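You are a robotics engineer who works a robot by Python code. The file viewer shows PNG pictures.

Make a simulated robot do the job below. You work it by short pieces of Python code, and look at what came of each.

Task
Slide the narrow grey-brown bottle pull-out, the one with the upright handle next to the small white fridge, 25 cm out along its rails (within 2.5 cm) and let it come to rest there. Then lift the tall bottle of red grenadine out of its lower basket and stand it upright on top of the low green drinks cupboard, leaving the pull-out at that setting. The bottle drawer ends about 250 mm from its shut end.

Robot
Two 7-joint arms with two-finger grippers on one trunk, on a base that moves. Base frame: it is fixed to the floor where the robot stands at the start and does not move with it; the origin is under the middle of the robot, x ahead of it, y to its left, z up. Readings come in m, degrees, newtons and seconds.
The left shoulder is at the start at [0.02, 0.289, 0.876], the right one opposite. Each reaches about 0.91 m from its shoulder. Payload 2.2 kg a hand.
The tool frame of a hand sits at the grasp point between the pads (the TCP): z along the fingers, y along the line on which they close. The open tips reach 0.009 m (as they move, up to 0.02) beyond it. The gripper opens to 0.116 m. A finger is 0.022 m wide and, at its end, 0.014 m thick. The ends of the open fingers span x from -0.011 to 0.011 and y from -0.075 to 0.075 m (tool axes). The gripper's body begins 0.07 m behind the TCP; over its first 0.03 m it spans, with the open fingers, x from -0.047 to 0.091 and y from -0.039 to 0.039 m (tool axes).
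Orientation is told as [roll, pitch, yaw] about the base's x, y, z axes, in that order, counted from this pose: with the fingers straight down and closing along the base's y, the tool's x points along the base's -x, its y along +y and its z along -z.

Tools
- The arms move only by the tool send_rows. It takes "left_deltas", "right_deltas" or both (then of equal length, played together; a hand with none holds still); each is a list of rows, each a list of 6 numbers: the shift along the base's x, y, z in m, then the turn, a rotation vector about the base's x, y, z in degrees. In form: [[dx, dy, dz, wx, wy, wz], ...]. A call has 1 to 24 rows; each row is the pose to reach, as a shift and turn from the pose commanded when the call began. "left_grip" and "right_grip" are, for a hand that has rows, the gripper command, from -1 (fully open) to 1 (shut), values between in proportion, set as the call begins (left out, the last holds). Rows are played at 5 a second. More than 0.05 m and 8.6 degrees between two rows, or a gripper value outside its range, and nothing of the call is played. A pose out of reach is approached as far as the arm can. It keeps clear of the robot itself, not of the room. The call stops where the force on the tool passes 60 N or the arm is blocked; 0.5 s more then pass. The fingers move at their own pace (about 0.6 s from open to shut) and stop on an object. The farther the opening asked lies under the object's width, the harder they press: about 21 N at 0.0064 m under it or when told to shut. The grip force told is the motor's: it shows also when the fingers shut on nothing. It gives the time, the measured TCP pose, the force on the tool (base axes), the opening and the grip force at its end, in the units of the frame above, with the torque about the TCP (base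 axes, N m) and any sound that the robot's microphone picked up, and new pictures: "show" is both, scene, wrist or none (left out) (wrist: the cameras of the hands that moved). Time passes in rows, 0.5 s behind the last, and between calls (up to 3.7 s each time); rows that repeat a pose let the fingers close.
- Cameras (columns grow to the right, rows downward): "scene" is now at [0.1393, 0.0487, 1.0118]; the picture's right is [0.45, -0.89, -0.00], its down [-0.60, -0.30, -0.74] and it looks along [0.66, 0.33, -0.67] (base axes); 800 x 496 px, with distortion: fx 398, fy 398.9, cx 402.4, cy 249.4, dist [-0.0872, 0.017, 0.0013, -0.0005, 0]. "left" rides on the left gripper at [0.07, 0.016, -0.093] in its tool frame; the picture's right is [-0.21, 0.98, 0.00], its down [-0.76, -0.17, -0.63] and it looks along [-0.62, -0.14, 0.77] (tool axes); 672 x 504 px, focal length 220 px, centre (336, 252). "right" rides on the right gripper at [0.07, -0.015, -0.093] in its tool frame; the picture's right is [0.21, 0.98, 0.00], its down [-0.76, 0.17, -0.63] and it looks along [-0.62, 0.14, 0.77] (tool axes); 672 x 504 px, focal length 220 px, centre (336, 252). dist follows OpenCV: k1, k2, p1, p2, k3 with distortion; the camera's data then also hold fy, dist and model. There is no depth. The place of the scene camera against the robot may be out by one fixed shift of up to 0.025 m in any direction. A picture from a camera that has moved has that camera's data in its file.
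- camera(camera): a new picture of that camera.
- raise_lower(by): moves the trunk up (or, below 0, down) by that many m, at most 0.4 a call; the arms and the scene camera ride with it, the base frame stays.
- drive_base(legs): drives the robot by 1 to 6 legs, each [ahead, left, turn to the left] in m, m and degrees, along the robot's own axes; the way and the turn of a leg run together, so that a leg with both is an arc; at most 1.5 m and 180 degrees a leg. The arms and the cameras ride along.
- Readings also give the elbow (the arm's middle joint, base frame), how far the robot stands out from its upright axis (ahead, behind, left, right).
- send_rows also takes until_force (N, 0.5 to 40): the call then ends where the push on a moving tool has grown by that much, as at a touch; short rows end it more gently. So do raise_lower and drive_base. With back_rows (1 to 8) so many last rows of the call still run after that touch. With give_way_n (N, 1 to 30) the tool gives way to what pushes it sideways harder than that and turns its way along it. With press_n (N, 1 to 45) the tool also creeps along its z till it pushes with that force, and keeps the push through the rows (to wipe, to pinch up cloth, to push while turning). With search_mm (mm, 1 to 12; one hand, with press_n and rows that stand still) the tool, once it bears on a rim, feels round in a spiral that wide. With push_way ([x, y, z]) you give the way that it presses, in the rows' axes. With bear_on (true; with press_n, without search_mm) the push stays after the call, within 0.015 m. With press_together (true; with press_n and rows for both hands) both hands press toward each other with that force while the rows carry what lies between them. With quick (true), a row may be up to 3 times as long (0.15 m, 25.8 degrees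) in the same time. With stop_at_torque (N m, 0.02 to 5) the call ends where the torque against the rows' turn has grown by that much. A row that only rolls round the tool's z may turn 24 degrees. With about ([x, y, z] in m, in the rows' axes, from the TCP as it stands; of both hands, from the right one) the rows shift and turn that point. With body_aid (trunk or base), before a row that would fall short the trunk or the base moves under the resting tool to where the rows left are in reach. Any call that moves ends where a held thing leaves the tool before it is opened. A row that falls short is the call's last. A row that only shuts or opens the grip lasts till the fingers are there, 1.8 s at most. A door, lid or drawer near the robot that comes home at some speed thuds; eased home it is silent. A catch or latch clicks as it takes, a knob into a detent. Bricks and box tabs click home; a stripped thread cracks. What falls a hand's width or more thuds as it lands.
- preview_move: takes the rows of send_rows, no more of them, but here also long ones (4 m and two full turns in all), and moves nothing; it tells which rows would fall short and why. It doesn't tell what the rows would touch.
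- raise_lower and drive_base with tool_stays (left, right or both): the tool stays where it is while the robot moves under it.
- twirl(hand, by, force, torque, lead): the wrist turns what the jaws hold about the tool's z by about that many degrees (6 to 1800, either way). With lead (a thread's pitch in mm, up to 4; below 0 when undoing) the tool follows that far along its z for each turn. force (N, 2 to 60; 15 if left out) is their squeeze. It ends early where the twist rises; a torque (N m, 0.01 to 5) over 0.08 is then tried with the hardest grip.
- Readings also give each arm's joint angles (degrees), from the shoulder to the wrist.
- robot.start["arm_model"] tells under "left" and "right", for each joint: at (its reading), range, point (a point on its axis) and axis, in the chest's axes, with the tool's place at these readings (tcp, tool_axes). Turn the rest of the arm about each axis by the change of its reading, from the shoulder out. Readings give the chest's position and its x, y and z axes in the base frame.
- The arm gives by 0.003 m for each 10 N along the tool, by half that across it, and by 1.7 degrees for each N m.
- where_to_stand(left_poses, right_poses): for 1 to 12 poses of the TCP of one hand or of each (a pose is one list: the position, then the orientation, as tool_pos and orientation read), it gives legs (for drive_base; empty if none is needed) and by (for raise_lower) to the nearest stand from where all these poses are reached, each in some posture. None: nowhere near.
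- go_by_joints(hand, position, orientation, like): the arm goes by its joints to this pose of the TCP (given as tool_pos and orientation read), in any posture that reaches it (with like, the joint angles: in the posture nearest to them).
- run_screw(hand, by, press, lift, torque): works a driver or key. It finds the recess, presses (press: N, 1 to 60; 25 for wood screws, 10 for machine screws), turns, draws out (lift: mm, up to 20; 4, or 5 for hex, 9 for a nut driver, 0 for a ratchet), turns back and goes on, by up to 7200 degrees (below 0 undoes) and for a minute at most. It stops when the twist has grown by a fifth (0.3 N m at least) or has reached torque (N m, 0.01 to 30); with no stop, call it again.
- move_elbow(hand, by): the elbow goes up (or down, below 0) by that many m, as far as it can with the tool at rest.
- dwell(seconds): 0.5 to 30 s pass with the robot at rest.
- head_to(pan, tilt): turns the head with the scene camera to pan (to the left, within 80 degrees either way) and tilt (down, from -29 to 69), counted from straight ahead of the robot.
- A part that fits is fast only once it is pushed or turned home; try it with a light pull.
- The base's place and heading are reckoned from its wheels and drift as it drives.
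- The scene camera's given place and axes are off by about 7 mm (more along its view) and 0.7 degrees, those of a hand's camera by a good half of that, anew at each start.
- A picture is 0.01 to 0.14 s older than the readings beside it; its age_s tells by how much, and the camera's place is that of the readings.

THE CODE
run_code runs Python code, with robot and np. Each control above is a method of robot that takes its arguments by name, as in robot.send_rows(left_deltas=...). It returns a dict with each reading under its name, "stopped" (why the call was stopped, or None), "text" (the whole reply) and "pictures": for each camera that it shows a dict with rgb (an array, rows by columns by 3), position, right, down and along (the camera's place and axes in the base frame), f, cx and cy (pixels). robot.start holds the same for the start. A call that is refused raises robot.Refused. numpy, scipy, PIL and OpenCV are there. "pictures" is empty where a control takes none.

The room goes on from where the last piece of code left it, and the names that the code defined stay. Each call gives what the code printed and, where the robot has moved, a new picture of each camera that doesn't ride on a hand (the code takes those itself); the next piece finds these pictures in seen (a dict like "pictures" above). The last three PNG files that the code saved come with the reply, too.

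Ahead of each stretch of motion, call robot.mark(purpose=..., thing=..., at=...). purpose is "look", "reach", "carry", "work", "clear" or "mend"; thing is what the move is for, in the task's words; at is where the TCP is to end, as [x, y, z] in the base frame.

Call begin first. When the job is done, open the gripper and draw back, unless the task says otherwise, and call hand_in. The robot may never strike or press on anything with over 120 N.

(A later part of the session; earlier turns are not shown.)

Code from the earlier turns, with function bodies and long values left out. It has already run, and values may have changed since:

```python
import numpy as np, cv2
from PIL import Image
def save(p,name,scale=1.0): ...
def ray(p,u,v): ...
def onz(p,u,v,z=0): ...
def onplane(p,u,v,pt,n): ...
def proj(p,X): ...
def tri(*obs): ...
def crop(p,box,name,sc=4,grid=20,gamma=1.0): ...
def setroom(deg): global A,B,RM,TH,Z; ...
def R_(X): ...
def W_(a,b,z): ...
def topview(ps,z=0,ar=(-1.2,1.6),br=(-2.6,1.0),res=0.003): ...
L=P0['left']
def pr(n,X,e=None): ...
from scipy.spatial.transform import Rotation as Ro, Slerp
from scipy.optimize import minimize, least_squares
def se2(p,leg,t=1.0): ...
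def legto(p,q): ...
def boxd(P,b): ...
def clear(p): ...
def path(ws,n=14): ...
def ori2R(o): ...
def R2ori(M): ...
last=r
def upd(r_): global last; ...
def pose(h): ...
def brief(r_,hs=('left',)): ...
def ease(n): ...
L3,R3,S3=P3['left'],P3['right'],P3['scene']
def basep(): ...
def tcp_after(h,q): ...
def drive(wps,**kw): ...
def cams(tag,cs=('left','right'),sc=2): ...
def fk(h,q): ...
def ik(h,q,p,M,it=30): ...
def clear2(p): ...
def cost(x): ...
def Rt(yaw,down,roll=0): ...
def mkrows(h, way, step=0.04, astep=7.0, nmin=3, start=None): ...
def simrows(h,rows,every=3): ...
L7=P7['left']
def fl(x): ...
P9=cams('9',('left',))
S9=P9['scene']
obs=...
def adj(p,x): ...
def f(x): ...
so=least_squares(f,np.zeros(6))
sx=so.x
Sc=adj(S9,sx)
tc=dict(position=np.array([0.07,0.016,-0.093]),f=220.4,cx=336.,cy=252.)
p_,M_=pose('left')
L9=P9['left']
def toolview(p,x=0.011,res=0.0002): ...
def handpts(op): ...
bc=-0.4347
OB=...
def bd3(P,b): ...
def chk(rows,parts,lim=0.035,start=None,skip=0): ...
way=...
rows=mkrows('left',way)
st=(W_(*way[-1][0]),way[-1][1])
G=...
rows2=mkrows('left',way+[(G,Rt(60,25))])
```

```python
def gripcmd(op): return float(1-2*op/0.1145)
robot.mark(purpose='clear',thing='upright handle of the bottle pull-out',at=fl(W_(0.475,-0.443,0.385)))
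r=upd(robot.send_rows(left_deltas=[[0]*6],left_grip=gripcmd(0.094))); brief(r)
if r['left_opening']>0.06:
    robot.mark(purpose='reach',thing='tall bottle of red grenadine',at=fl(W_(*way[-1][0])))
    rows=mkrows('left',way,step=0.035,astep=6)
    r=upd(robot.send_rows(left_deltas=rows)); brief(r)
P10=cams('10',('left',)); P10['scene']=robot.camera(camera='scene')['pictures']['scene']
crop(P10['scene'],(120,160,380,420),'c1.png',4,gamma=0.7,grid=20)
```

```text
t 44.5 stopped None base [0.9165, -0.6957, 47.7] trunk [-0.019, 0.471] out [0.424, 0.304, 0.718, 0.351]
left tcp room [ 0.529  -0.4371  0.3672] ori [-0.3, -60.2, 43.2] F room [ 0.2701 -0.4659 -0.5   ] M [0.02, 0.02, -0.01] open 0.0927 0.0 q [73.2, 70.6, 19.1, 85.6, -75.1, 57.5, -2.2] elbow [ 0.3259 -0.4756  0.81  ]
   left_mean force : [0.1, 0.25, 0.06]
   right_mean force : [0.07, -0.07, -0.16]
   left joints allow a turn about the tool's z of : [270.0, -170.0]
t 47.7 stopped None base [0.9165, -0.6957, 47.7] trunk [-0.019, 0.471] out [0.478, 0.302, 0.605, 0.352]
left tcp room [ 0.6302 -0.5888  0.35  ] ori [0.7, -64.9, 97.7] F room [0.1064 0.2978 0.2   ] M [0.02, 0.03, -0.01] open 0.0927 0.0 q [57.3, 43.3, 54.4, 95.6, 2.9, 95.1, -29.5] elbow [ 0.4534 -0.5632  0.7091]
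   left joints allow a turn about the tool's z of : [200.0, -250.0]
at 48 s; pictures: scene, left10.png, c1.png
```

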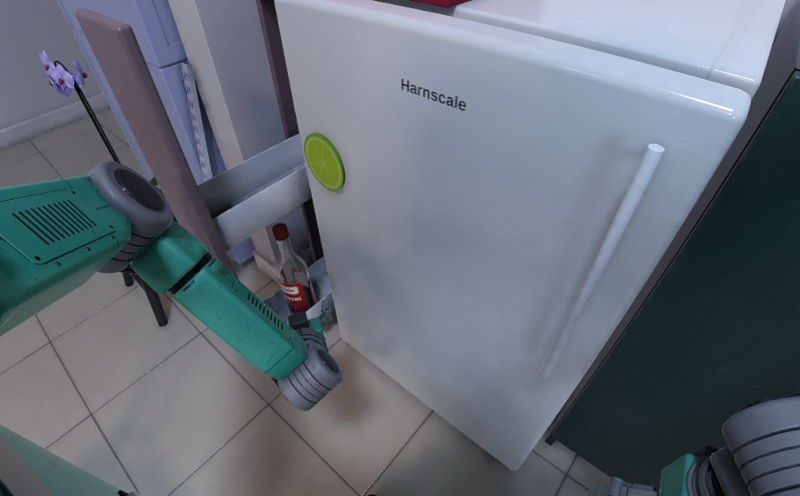

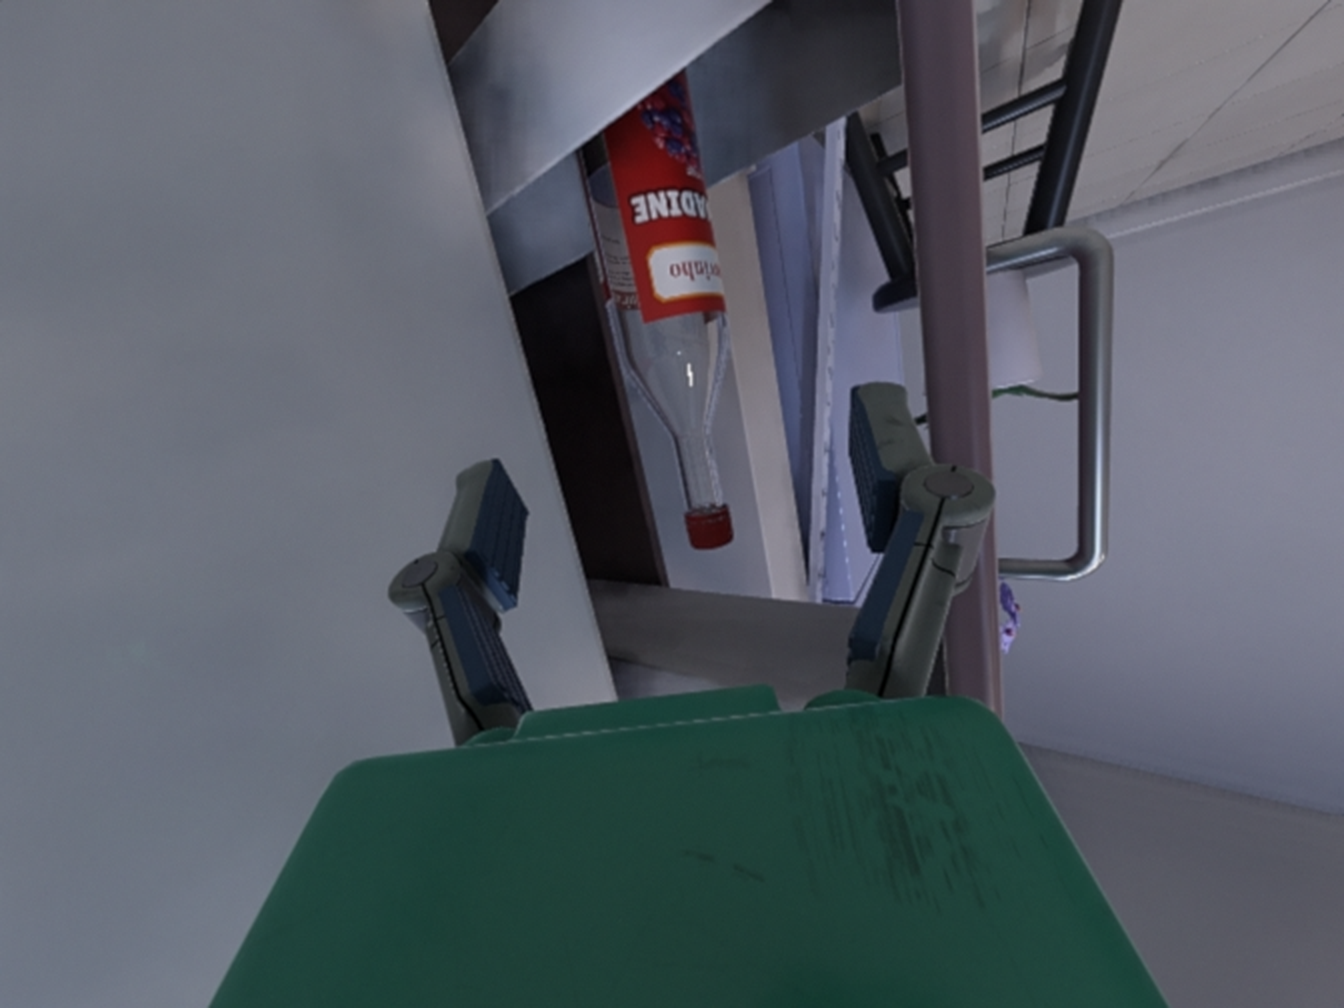

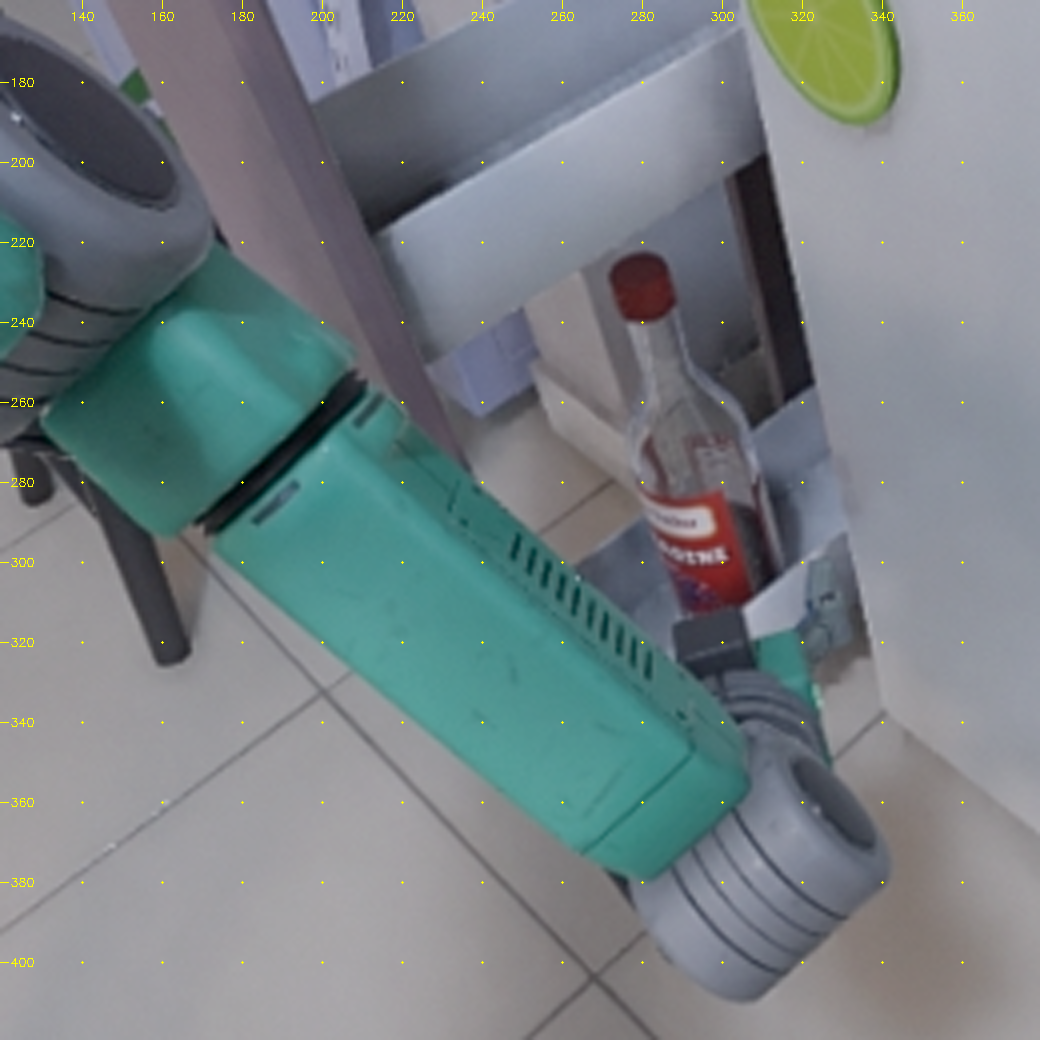

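```python
L10=P10['left']; print(R_(L10['position']))
def levelview(p,center,yaw,w=0.36,zr=(0.12,0.58),res=0.0004,gam=0.65):
    rt=np.sin(np.radians(yaw))*A-np.cos(np.radians(yaw))*B
    ss=np.arange(-w/2,w/2,res);zz=np.arange(zr[1],zr[0],-res);Sg,Zg=np.meshgrid(ss,zz)
    X=W_(center[0],center[1],0)+Sg[...,None]*rt+Zg[...,None]*Z
    D=X-p['position'];d=D@p['along']
    im=cv2.remap(p['rgb'],(D@p['right']/d*p['f']+p['cx']).astype(np.float32),(D@p['down']/d*p['f']+p['cy']).astype(np.float32),cv2.INTER_CUBIC)
    im=(255*(im/255.)**gam).astype(np.uint8)
    for z in np.arange(zr[0],zr[1],0.02):
        Y=int(round((zr[1]-z)/res));cv2.putText(im,'%d'%round(z*1000),(0,Y+4),0,0.4,(255,255,0),1)
        for s_ in np.arange(-w/2,w/2,0.02):
            Xp=int(round((s_+w/2)/res));cv2.circle(im,(Xp,Y),1,(255,255,0),-1);cv2.putText(im,'%d'%round(s_*1000),(Xp-10,12),0,0.4,(255,255,0),1)
    return im
pr('cap top',*tri((Sc,279.5,227),(L10,356,272)))
pr('label corner',*tri((Sc,300,282),(L10,322,161.5)))
pr('handle bot',*tri((Sc,220.5,317.5),(L10,546,122))); pr('handle top',*tri((Sc,197.5,277),(L10,544,281)))
print('handle bar',R_(onplane(L10,547.5,200,B*bc,B)))
def line_a(o1,o2):
    # a line along A seen by two cameras -> (b,z)
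    M=[];y=[]
    for p,u,v in (o1,o2):
        o,r_=ray(p,u,v);o=R_(o);r_=R_(r_);n=np.array([-r_[2],r_[1]]);M.append(n);y.append(n@o[1:])
    return np.linalg.solve(M,y)
print('low near top',line_a((Sc,300,316),(L10,300,65)),line_a((Sc,300,316),(L10,244,107)))
print('low far top',line_a((Sc,260,303),(L10,400,69)),line_a((Sc,315,261.5),(L10,275,137)))
print('low near bot',line_a((Sc,305,335),(L10,235,18)))
print('up near bot',line_a((Sc,260,229),(L10,330,334)),'up far bot',R_(onplane(L10,380,299,B*(bc+0.055),B)))
c=R_(L10['position']);yw=np.degrees(np.arctan2(bc-c[1],0.723-c[0]));print(yw)
Image.fromarray(levelview(L10,(0.723,bc),yw)).save('lv.png')
print('fridge edge',R_(onplane(L10,270,200,A*0.765,A)))
```

```text
[ 0.5597 -0.6802  0.3257]
cap top base [0.8384 0.0992 0.4268] room [ 0.721  -0.4393  0.4268] [0.0007 0.0007]
label corner base [0.8539 0.0663 0.2835] room [ 0.7129 -0.4747  0.2835] [0.0004 0.0004]
handle bot base [ 0.6874 -0.015   0.302 ] room [ 0.5317 -0.4359  0.302 ] [0.0014 0.0014]
handle top base [ 0.6871 -0.0148  0.4307] room [ 0.5316 -0.4356  0.4307] [0.0019 0.0019]
handle bar [ 0.5285 -0.4347  0.3599]
low near top [-0.4892  0.1998] [-0.4889  0.1994]
low far top [-0.3799  0.197 ] [-0.3811  0.1995]
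low near bot [-0.4934  0.1284]
up near bot [-0.4911  0.496 ] up far bot [ 0.7227 -0.3797  0.4988]
56.37814647547448
fridge edge [ 0.765  -0.515   0.3118]
at 48 s; pictures: lv.png
```

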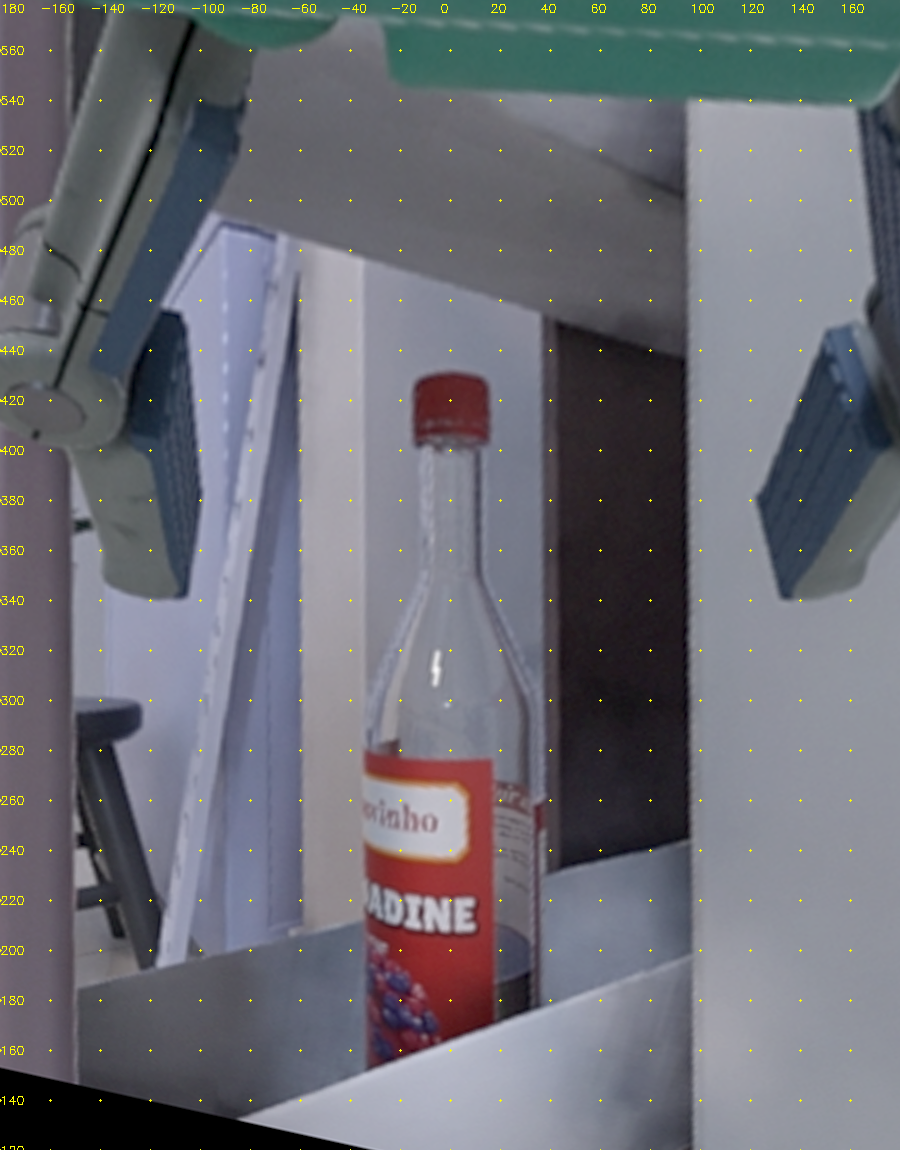

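```python
Rg=Rt(59,25); zg=R_(Rg[:,2]); yg=R_(Rg[:,1])
Bc=np.array([0.7235,-0.4385,0.268]); G=Bc+0.010*zg
way=[(G-0.085*zg+0.008*yg,Rg),(G-0.03*zg+0.003*yg,Rg),(G,Rg)]
rows=mkrows('left',way,step=0.018,start=(W_(0.635,-0.59,0.35),Rt(60,25)))
r=upd(robot.camera(camera='left')) if 0 else last
print(robot.camera(camera='left').keys())
print(len(rows),chk(rows,handpts(0.093),start=(W_(0.635,-0.59,0.35),Rt(60,25))),robot.preview_move(left_deltas=rows)['text'])
def campose():
    p=robot.camera(camera='left')['pictures']['left']
    Mc=np.stack([p['right'],p['down'],p['along']],1)
    M=Mc@TCM.T; M=Ro.from_matrix(M).as_matrix()
    return p['position']-M@TCP_,M
M0_=ori2R(robot.start['left_orientation']); TCM=M0_.T@np.stack([L['right'],L['down'],L['along']],1); TCP_=M0_.T@(L['position']-np.array(robot.start['left_tool_pos']))
print(TCP_); p_,M_=campose(); print(R_(p_),R2ori(M_))
```

```text
dict_keys(['stopped', 'text', 'taken', 'pictures'])
14 {('fingerL', 'door'): (0.0165, 5), ('fingerR', 'fridge'): (0.0104, 11), ('body', 'fridge'): (0.0295, 13), ('cam', 'near'): (0.0186, 13)} every row is in reach
[ 0.0698  0.0176 -0.0928]
[ 0.6316 -0.5904  0.3493] [  0.5428 -64.8085  97.798 ]
at 48 s; pictures: scene
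```

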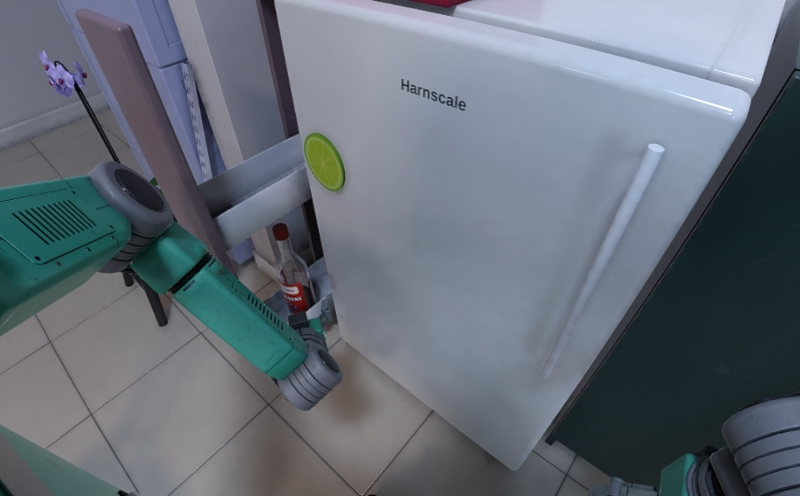

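```python
robot.mark(purpose='reach',thing='tall bottle of red grenadine',at=fl(W_(*G)))
rows=mkrows('left',way,step=0.018,start=(W_(0.631,-0.5895,0.35),pose('left')[1]))
r=upd(robot.send_rows(left_deltas=rows)); brief(r); print(G)
P11=cams('11',('left',)); P11['scene']=robot.camera(camera='scene')['pictures']['scene']
crop(P11['scene'],(220,180,380,380),'c1.png',6,gamma=0.7,grid=20)
Image.fromarray(toolview(P11['left'])).save('f0.png')
```

```text
t 50.9 stopped None base [0.9165, -0.6957, 47.7] trunk [-0.019, 0.471] out [0.6, 0.302, 0.66, 0.352]
left tcp room [ 0.7273 -0.43    0.2636] ori [-0.4, -64.7, 97.6] F room [-0.0787  0.0617  0.5   ] M [0.02, 0.06, -0.01] open 0.0927 0.0 q [48.9, 31.2, 54.8, 40.5, 5.0, 53.1, -28.3] elbow [ 0.4666 -0.6259  0.6515]
   left joints allow a turn about the tool's z of : [160.0, -220.0]
[ 0.7282 -0.4307  0.2638]
at 51 s; pictures: scene, left11.png, c1.png, f0.png
```

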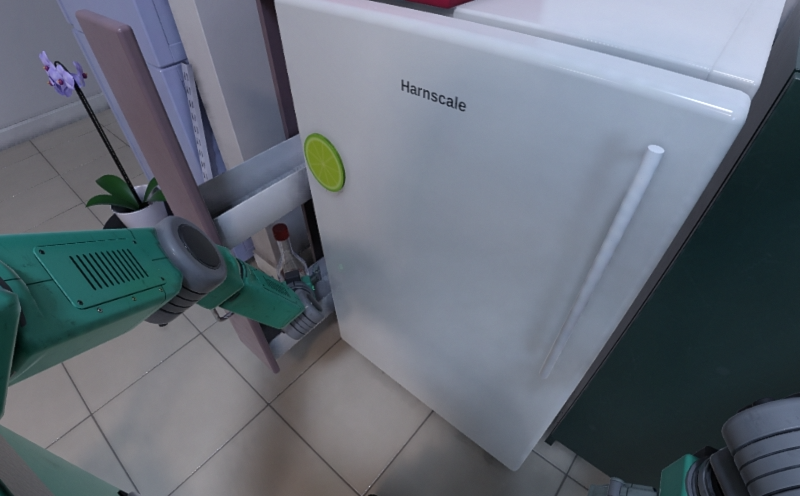

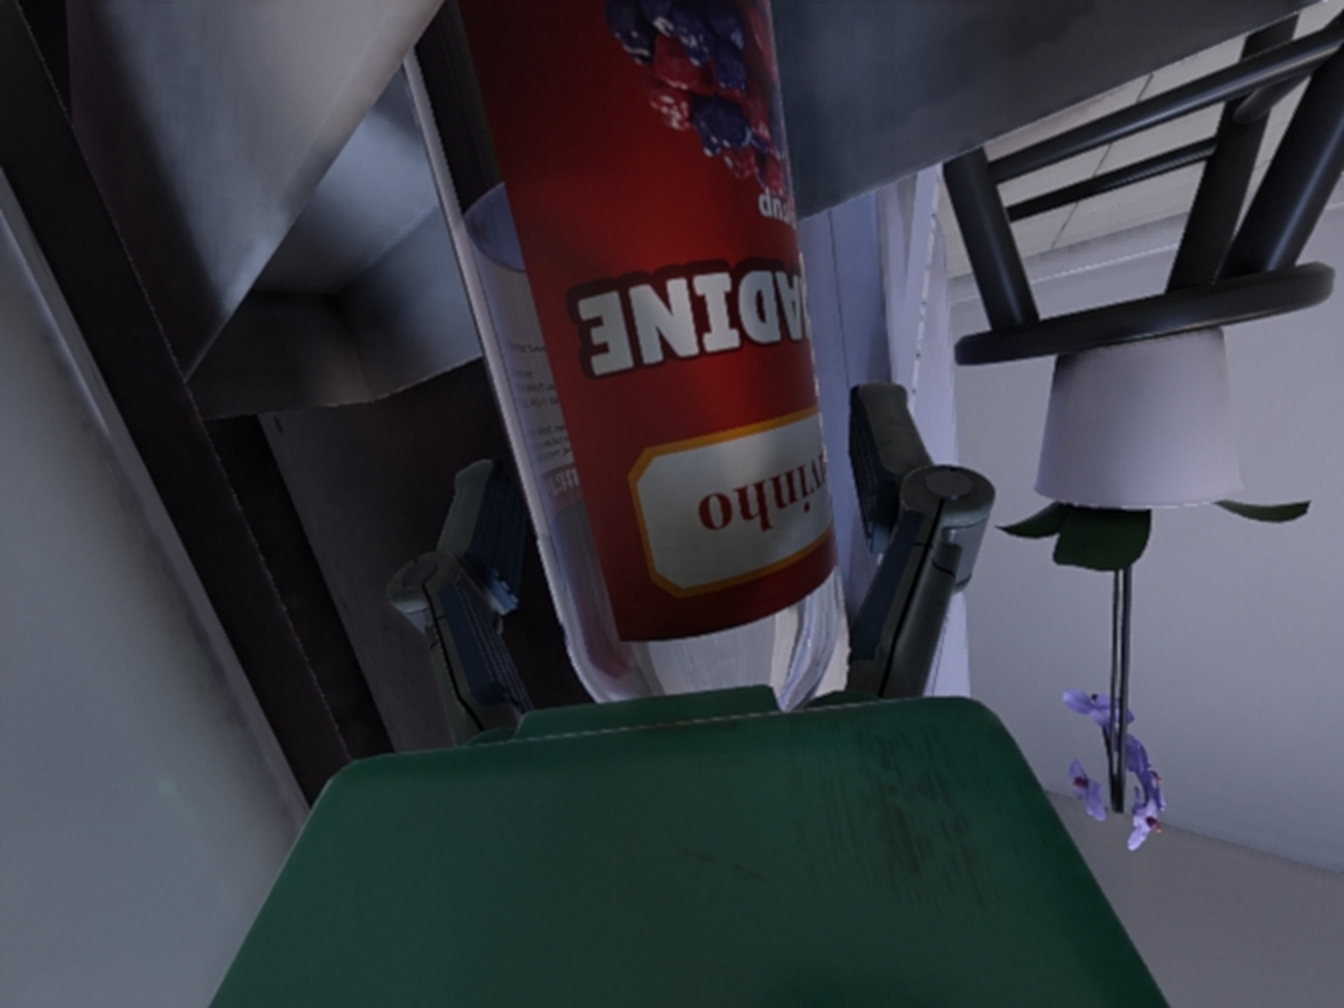

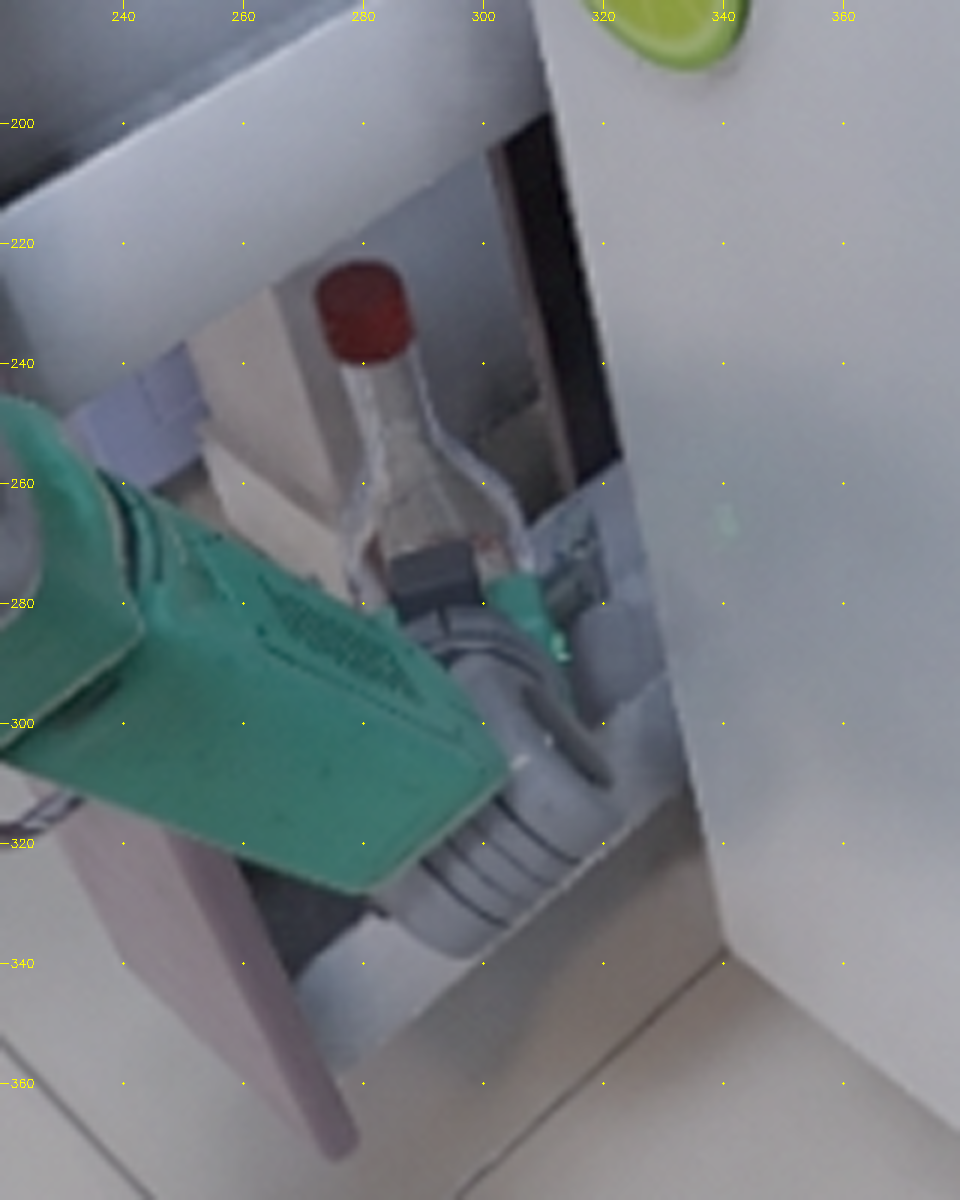

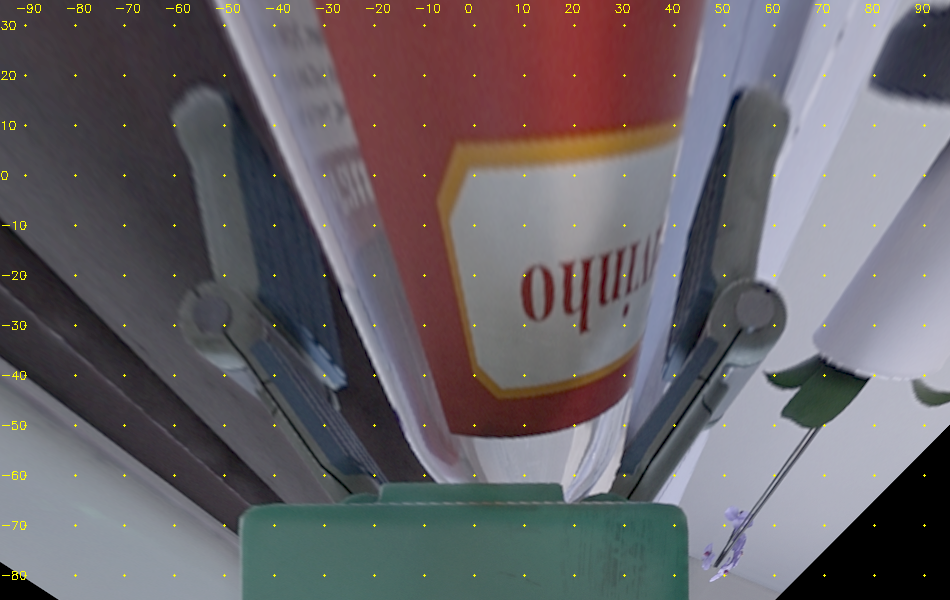

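```python
L11=P11['left']
def fitcyl(obs):
    M=[];y=[]
    for p,u,v,sg in obs:
        o,r_=ray(p,u,v);o=R_(o)[:2];r_=R_(r_)[:2];r_/=np.linalg.norm(r_);n=np.array([-r_[1],r_[0]])
        M.append([n[0],n[1],-sg]);y.append(n@o)
    return np.linalg.lstsq(np.array(M),np.array(y),rcond=None)[0]
cy=fitcyl([(L11,240.5,172,1),(L11,405.5,172,-1),(L11,209,60,1),(L11,392,60,-1),(L10,299,125,1),(L10,358.5,125,-1)])
p_,M_=campose();print(cy,R_(p_)); off=M_.T@(W_(cy[0],cy[1],0.268)-p_);print('bottle axis in tool',off)
print('rim',line_a((L11,170,80),(L10,300,65)),line_a((L11,170,80),(Sc,300,316)),'far',line_a((L11,450,90),(L10,400,69)))
if abs(off[1]-0.001)<0.004 and -0.02<off[2]<0.003:
    r=upd(robot.send_rows(left_deltas=[[0]*6],left_grip=1)); brief(r)
    P12=cams('12',('left',))
```

```text
[ 0.7211 -0.437   0.0346] [ 0.7296 -0.4317  0.2635]
bottle axis in tool [-0.0003  0.0046 -0.01  ]
rim [-0.4838  0.1963] [-0.5016  0.2174] far [-0.3926  0.2024]
t 52.2 stopped None base [0.9165, -0.6957, 47.7] trunk [-0.019, 0.471] out [0.592, 0.302, 0.654, 0.352]
left tcp room [ 0.727  -0.4301  0.264 ] ori [-0.4, -65.0, 97.7] F room [-1.2868  0.6278  0.6   ] M [0.09, -0.02, 0.01] open 0.0702 20.9 q [48.8, 31.2, 54.7, 40.5, 5.0, 53.3, -28.2] elbow [ 0.4666 -0.6259  0.6515]
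   left_mean force : [-1.17, -0.46, 0.25]
   right_mean force : [-0.03, 0.0, 0.17]
   left joints allow a turn about the tool's z of : [160.0, -220.0]
at 52 s; pictures: scene, left12.png
```

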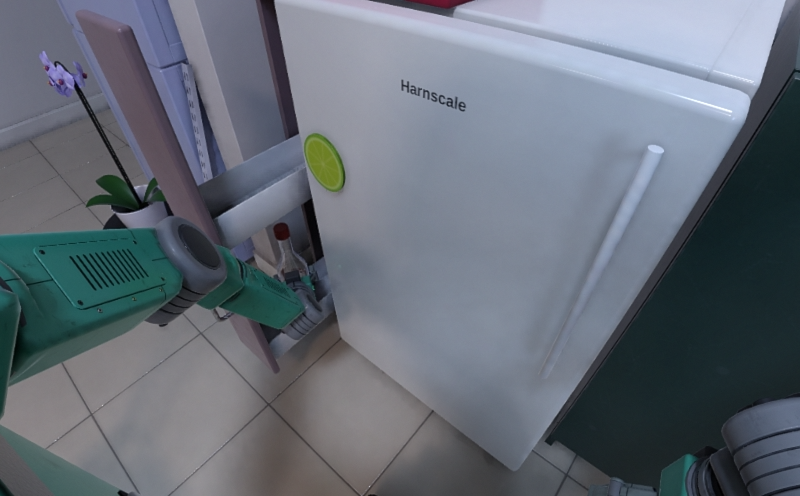

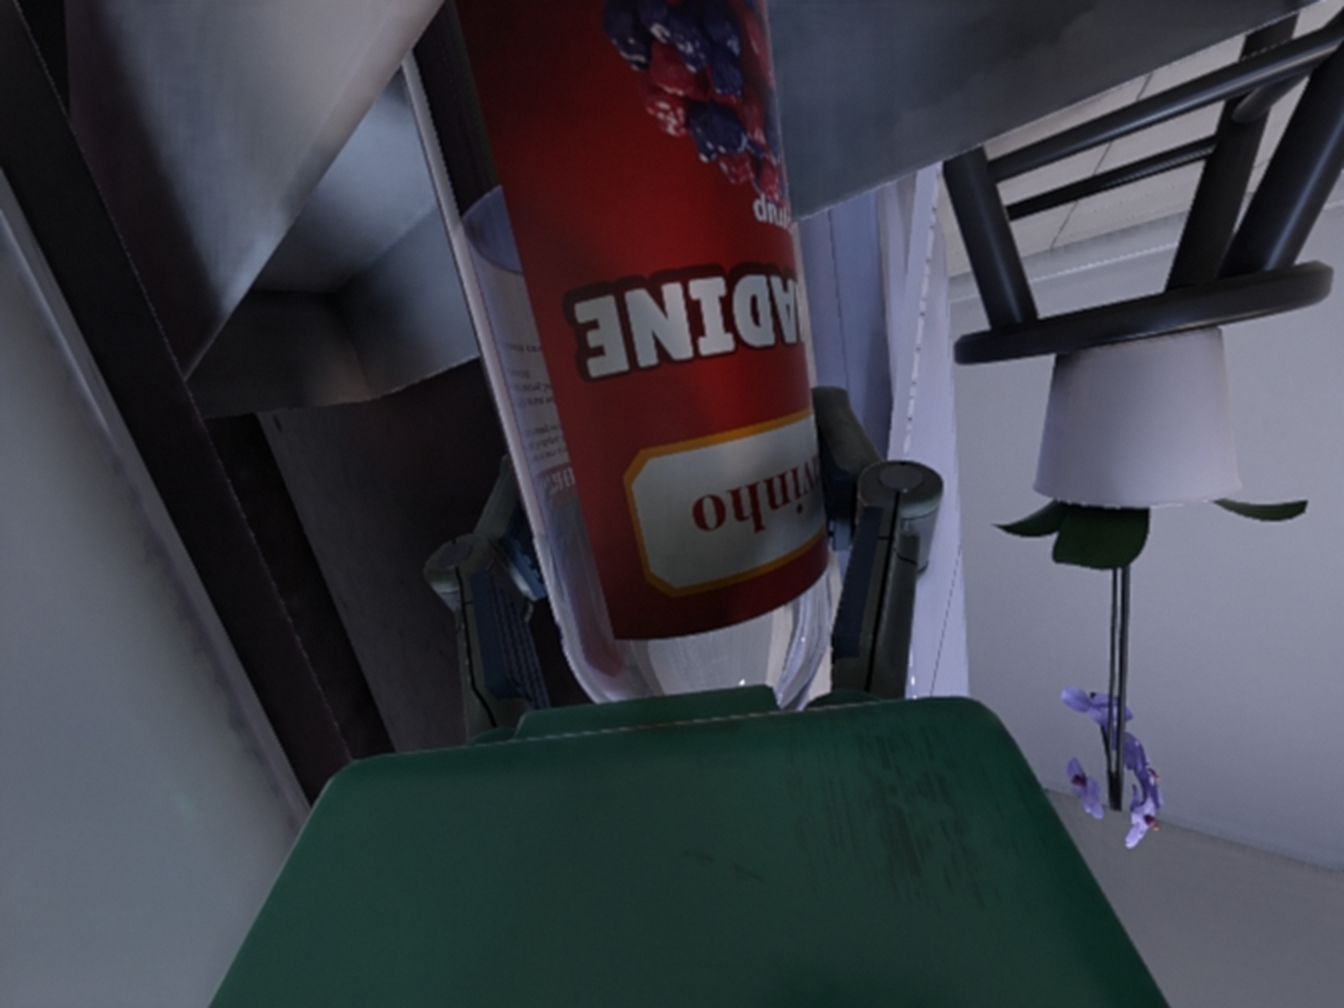

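```python
pg,Mg=pose('left'); pg=pg+A*0.001
B0=W_(0.7233,-0.4372,0.125)
prof=[(0,0.0352),(0.02,.0352),(0.04,.0352),(0.06,.0352),(0.08,.0352),(0.12,.0352),(0.17,.0352),(0.2,0.025),(0.228,0.013),(0.25,0.013),(0.275,0.0155),(0.29,0.0155),(0.303,0.0155)]+[(h_,.0352) for h_ in (0.01,0.03,0.05,0.07)]
bw=np.array([B0+[rr*np.cos(t),rr*np.sin(t),h_] for h_,rr in prof for t in np.arange(0,6.28,0.2)])
parts=handpts(0.07); parts['bottle']=(bw-pg)@Mg
def bpose(a,b,z,tilt=0,yaw=0):
    Q=(Ro.from_rotvec(A*np.radians(tilt))*Ro.from_rotvec(Z*np.radians(yaw))).as_matrix()
    return R_(W_(a,b,z)+Q@(pg-B0)),Q@Mg
w1=[bpose(0.720,-0.4365,0.150),bpose(0.680,-0.434,0.166,2,13)]
w2=[bpose(0.673,-0.431,0.180,13,16),bpose(0.671,-0.430,0.205,22,17),bpose(0.671,-0.442,0.238,23,17),bpose(0.670,-0.50,0.254,17,12),bpose(0.668,-0.575,0.28,6,0),bpose(0.665,-0.62,0.35,0,-20)]
rows=mkrows('left',w1,step=0.015,astep=3,start=(pg,Mg)); print(len(rows),chk(rows,parts,start=(pg,Mg)))
st=(W_(*w1[-1][0]),w1[-1][1]); rowsb=mkrows('left',w2,step=0.02,astep=3.5,start=st); print(len(rowsb),chk(rowsb,parts,start=st))
ra=mkrows('left',w1+w2,step=0.03,astep=5,start=(pg,Mg)); print(len(ra),robot.preview_move(left_deltas=ra)['text']); simrows('left',ra,2)
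```

```text
9 {('fingerR', 'fridge'): (0.0288, 0), ('body', 'fridge'): (0.0298, 0), ('cam', 'near'): (0.0197, 0), ('bottle', 'near'): (0.0144, 0), ('bottle', 'far'): (0.0161, 8), ('wrist', 'door'): (0.0334, 2), ('bottle', 'upper'): (0.0245, 6), ('body', 'door'): (0.0333, 8), ('cam', 'door'): (0.0333, 8)}
23 {('body', 'door'): (0.0333, 0), ('cam', 'door'): (0.0334, 0), ('bottle', 'upper'): (0.0146, 4), ('bottle', 'near'): (0.0147, 4), ('bottle', 'far'): (0.014, 3), ('fingerL', 'door'): (0.0314, 9), ('fingerR', 'fridge'): (0.0292, 12)}
20 every row is in reach
1 [ 0.722 -0.429  0.292] q [ 53.  36.  54.  51.   5.  59. -30.] elbow [ 0.467 -0.597  0.676] wrist [ 0.628 -0.592  0.38 ] 0.0
3 [ 0.689 -0.429  0.305] q [ 54.  38.  57.  57.  11.  69. -31.] elbow [ 0.463 -0.587  0.684] wrist [ 0.624 -0.608  0.388] 0.0
5 [ 0.675 -0.444  0.312] q [ 52.  35.  57.  56.  13.  79. -30.] elbow [ 0.468 -0.605  0.668] wrist [ 0.623 -0.637  0.37 ] 0.0
7 [ 0.673 -0.468  0.326] q [ 50.  30.  56.  52.  13.  89. -31.] elbow [ 0.477 -0.633  0.65 ] wrist [ 0.627 -0.669  0.35 ] 0.0
9 [ 0.672 -0.492  0.373] q [ 55.  33.  54.  65.  12. 101. -32.] elbow [ 0.484 -0.611  0.679] wrist [ 0.626 -0.694  0.384] 0.0
11 [ 0.672 -0.546  0.393] q [ 60.  37.  54.  83.  10. 104. -33.] elbow [ 0.486 -0.588  0.709] wrist [ 0.605 -0.738  0.431] 0.0
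13 [ 0.672 -0.575  0.41 ] q [ 65.  41.  52.  95.   7. 101. -34.] elbow [ 0.481 -0.568  0.735] wrist [ 0.583 -0.753  0.472] 0.0
15 [ 0.672 -0.593  0.436] q [ 70.  46.  49. 106.   2.  98. -37.] elbow [ 0.469 -0.545  0.765] wrist [ 0.559 -0.75   0.512] 0.0
17 [ 0.671 -0.608  0.47 ] q [ 76.  52.  45. 115.  -4.  93. -41.] elbow [ 0.45  -0.522  0.797] wrist [ 0.535 -0.74   0.555] 0.0
19 [ 0.671 -0.615  0.489] q [ 80.  55.  43. 120.  -7.  89. -43.] elbow [ 0.437 -0.51   0.814] wrist [ 0.525 -0.734  0.577] 0.0
at 52 s; pictures: scene
```

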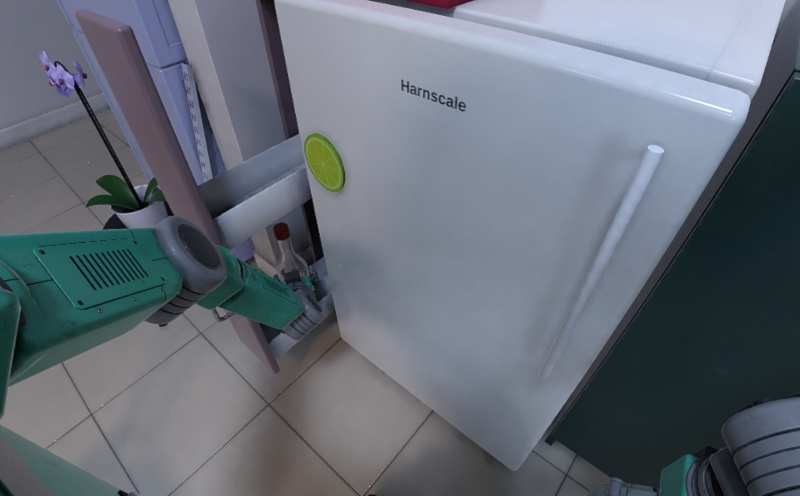

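```python
w1=[bpose(0.720,-0.4365,0.150),bpose(0.681,-0.434,0.166,2,9)]
rows=mkrows('left',w1,step=0.015,astep=3,start=(pg,Mg)); print(len(rows),chk(rows,parts,start=(pg,Mg)))
robot.mark(purpose='carry',thing='tall bottle of red grenadine',at=fl(W_(*w1[-1][0])))
r=upd(robot.send_rows(left_deltas=rows)); brief(r); print(w1[-1][0],R2ori(w1[-1][1]))
P13=cams('13',('left',)); P13['scene']=robot.camera(camera='scene')['pictures']['scene']
crop(P13['scene'],(140,160,380,380),'c1.png',5,gamma=0.7,grid=20)
```

```text
7 {('fingerR', 'fridge'): (0.0288, 0), ('body', 'fridge'): (0.0297, 0), ('cam', 'near'): (0.0198, 0), ('bottle', 'near'): (0.0144, 0), ('bottle', 'far'): (0.0162, 6), ('wrist', 'door'): (0.0339, 2), ('bottle', 'upper'): (0.0246, 6), ('body', 'door'): (0.027, 6), ('cam', 'door'): (0.0277, 6)}
t 54.0 stopped None base [0.9165, -0.6957, 47.7] trunk [-0.019, 0.471] out [0.551, 0.303, 0.656, 0.351]
left tcp room [ 0.6853 -0.4313  0.3051] ori [1.0, -66.6, 105.1] F room [ 0.5446  0.2084 -9.9   ] M [0.06, -0.05, 0.06] open 0.0702 20.5 q [54.0, 40.4, 57.0, 61.3, 8.4, 70.0, -30.5] elbow [ 0.4561 -0.5786  0.6891]
   left joints allow a turn about the tool's z of : [180.0, -240.0]
[ 0.6845 -0.4311  0.3052] [  1.4563 -66.8513 105.0049]
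at 54 s; pictures: scene, left13.png, c1.png
```

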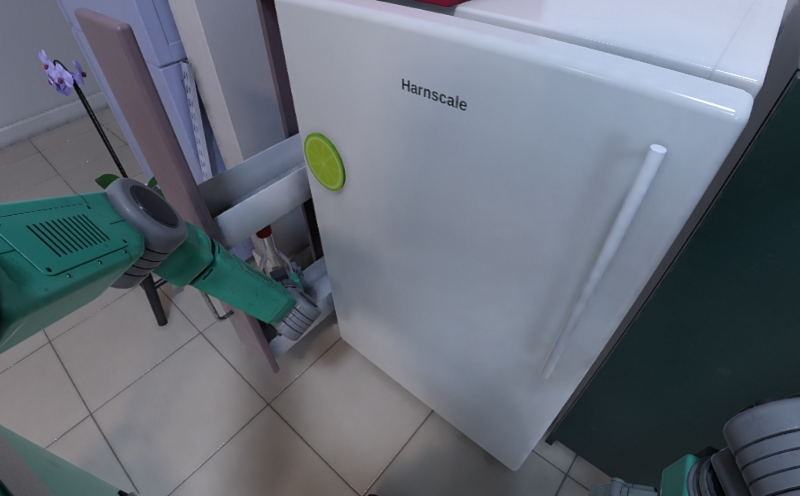

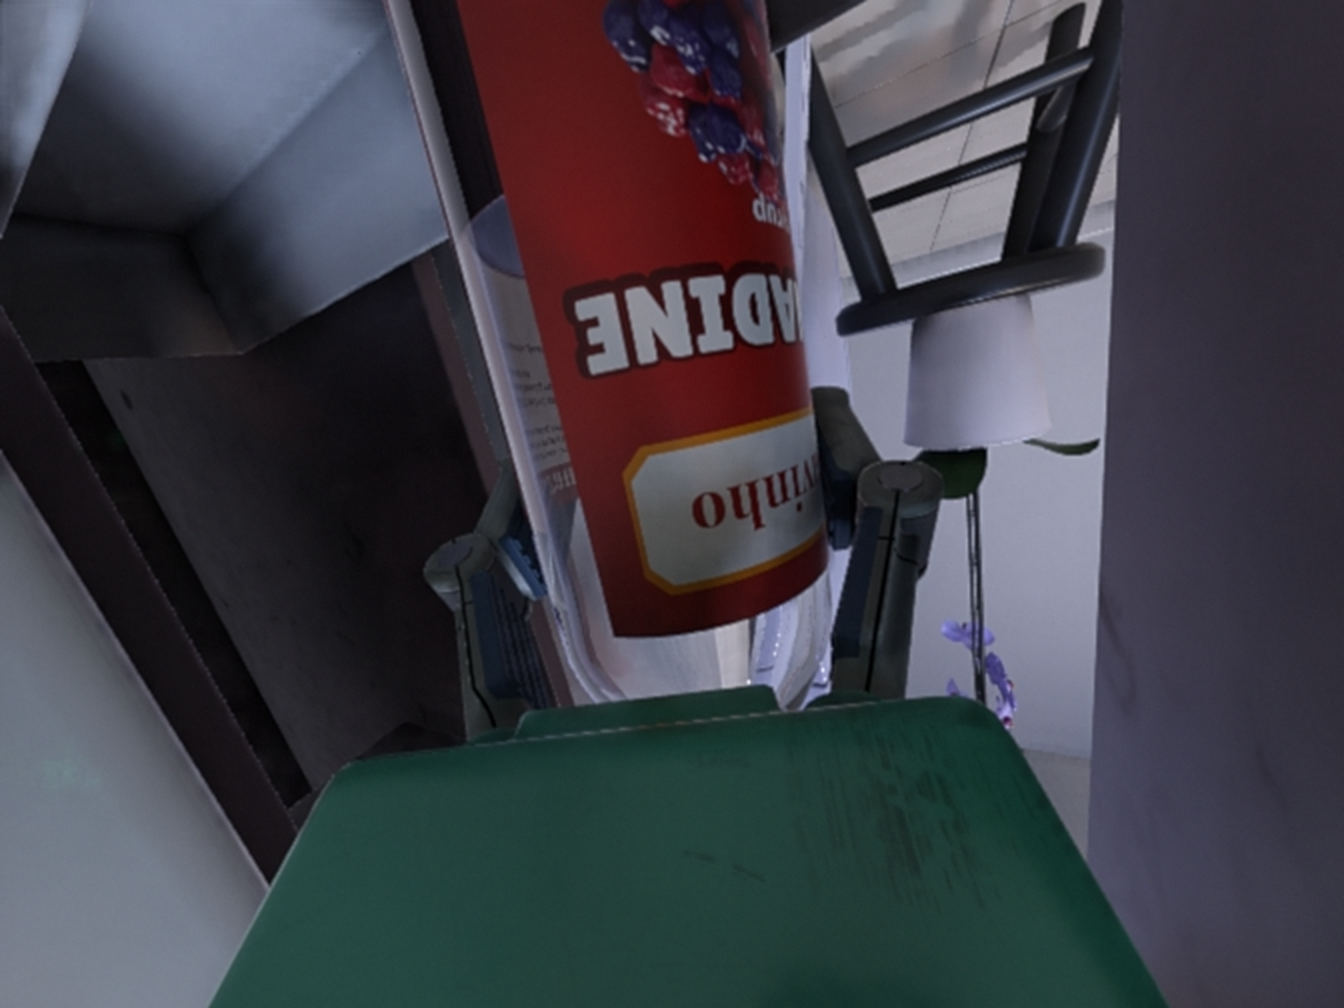

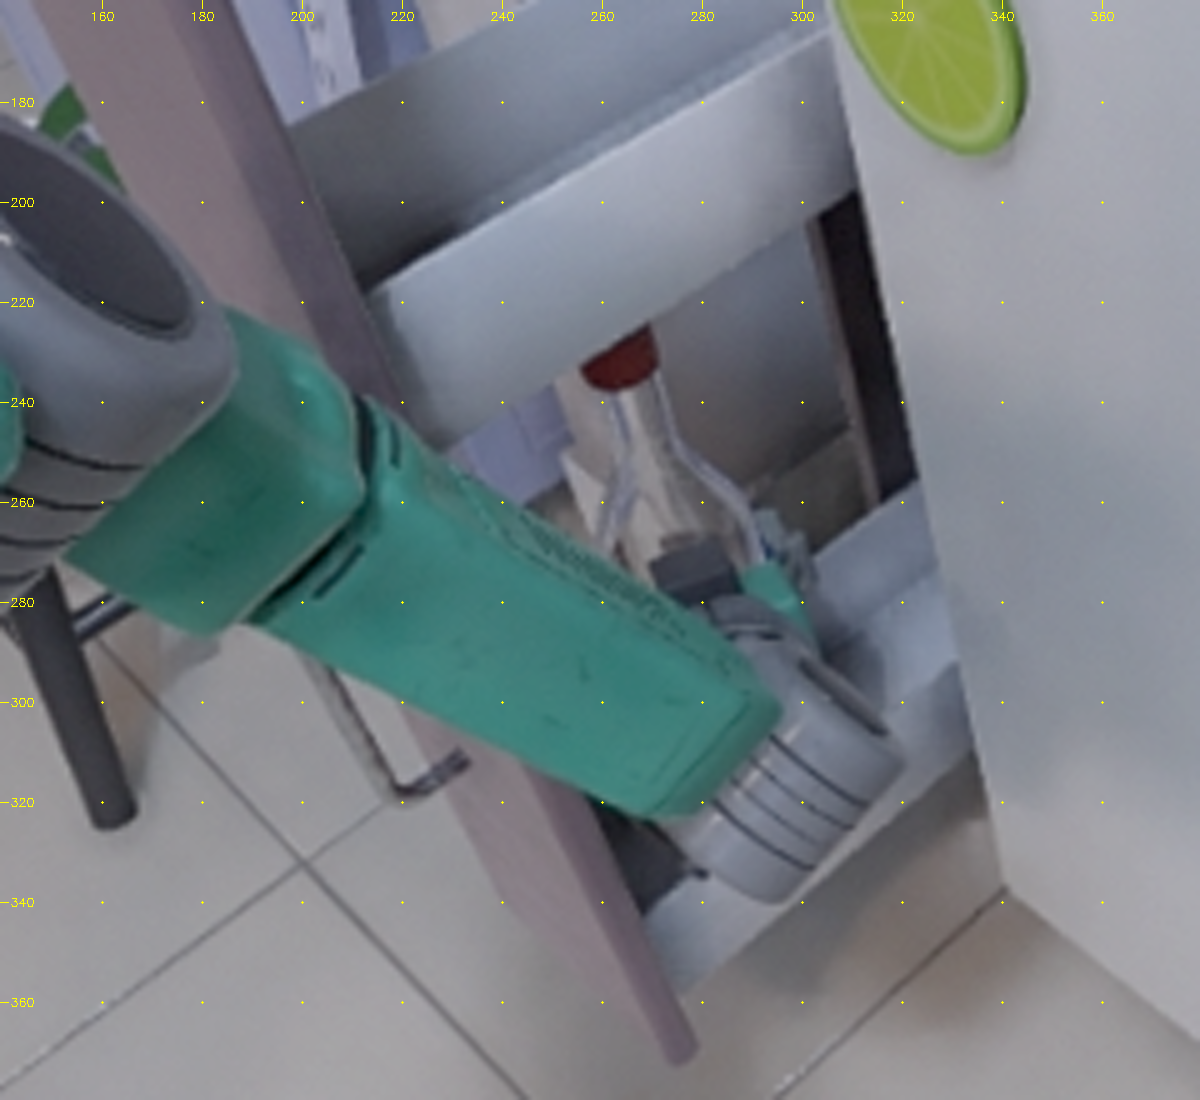

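```python
def elbowclear(rows):
    C=np.array(last['chest axes']).T;c0=np.array(last['chest position']);p0_,M0=pose('left');q=np.array(last['left_joint angles']);out=[]
    for rw in rows:
        p=p0_+rw[:3];M=Ro.from_rotvec(np.radians(rw[3:])).as_matrix()@M0
        q,e_=ik('left',q,C.T@(p-c0),C.T@M);_,_,pts,_=fk('left',q)
        e1,w_=R_(C@pts[3]+c0),R_(C@pts[5]+c0)
        out.append(bd3(np.array([e1+(w_-e1)*t for t in np.linspace(0,1,11)]),OB['door']).min())
    return np.round(out,3)
st=(W_(*w1[-1][0]),w1[-1][1])
w2=[bpose(0.675,-0.431,0.179,12,11),bpose(0.671,-0.430,0.196,21,12)]
w3=[bpose(0.668,-0.440,0.236,23,11),bpose(0.660,-0.50,0.250,17,6),bpose(0.645,-0.585,0.268,5,-6),bpose(0.635,-0.665,0.32,0,-24)]
rows=mkrows('left',w2,step=0.02,astep=3.5,start=st); print(len(rows),chk(rows,parts,start=st))
ra=mkrows('left',w2+w3,step=0.025,astep=5,start=st); print(len(ra),chk(ra,parts,start=st),robot.preview_move(left_deltas=ra)['text'],elbowclear(ra))
robot.mark(purpose='carry',thing='tall bottle of red grenadine',at=fl(W_(*w3[-1][0])))
r=upd(robot.send_rows(left_deltas=rows)); brief(r); print(w2[-1][0],R2ori(w2[-1][1]))
P14=cams('14',('left',)); P14['scene']=robot.camera(camera='scene')['pictures']['scene']
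crop(P14['scene'],(140,160,380,380),'c1.png',5,gamma=0.7,grid=20)
captool=(B0+[0,0,0.302]-pg)@Mg
p_,M_=pose('left');print('cap expected',R_(p_+M_@captool),proj(adj(P14['scene'],sx),p_+M_@captool))
```

```text
8 {('body', 'door'): (0.0272, 0), ('cam', 'door'): (0.0276, 0), ('bottle', 'upper'): (0.0136, 4), ('bottle', 'near'): (0.0152, 4), ('bottle', 'far'): (0.0138, 4), ('fingerL', 'door'): (0.0313, 7)}
17 {('body', 'door'): (0.0273, 0), ('cam', 'door'): (0.0276, 0), ('bottle', 'upper'): (0.0153, 3), ('bottle', 'near'): (0.0137, 3), ('bottle', 'far'): (0.0139, 2), ('fingerL', 'door'): (0.0255, 7)} every row is in reach [0.094 0.102 0.115 0.129 0.138 0.129 0.12  0.115 0.112 0.109 0.108 0.109
 0.11  0.111 0.111 0.112 0.112]
t 56.1 stopped None base [0.9165, -0.6957, 47.7] trunk [-0.019, 0.471] out [0.535, 0.303, 0.613, 0.351]
left tcp room [ 0.6765 -0.4724  0.3278] ori [51.3, -81.7, 59.0] F room [-0.8826  0.8191 -9.1   ] M [0.0, -0.03, 0.02] open 0.0702 21.4 q [50.4, 31.3, 54.2, 55.5, 8.2, 91.2, -31.2] elbow [ 0.4737 -0.6234  0.6547]
   left joints allow a turn about the tool's z of : [160.0, -220.0]
[ 0.6741 -0.4724  0.3286] [ 52.2398 -81.8181  58.4905]
cap expected [ 0.673  -0.5377  0.4773] [[284.1529 242.9592]]
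at 56 s; pictures: scene, left14.png, c1.png
```

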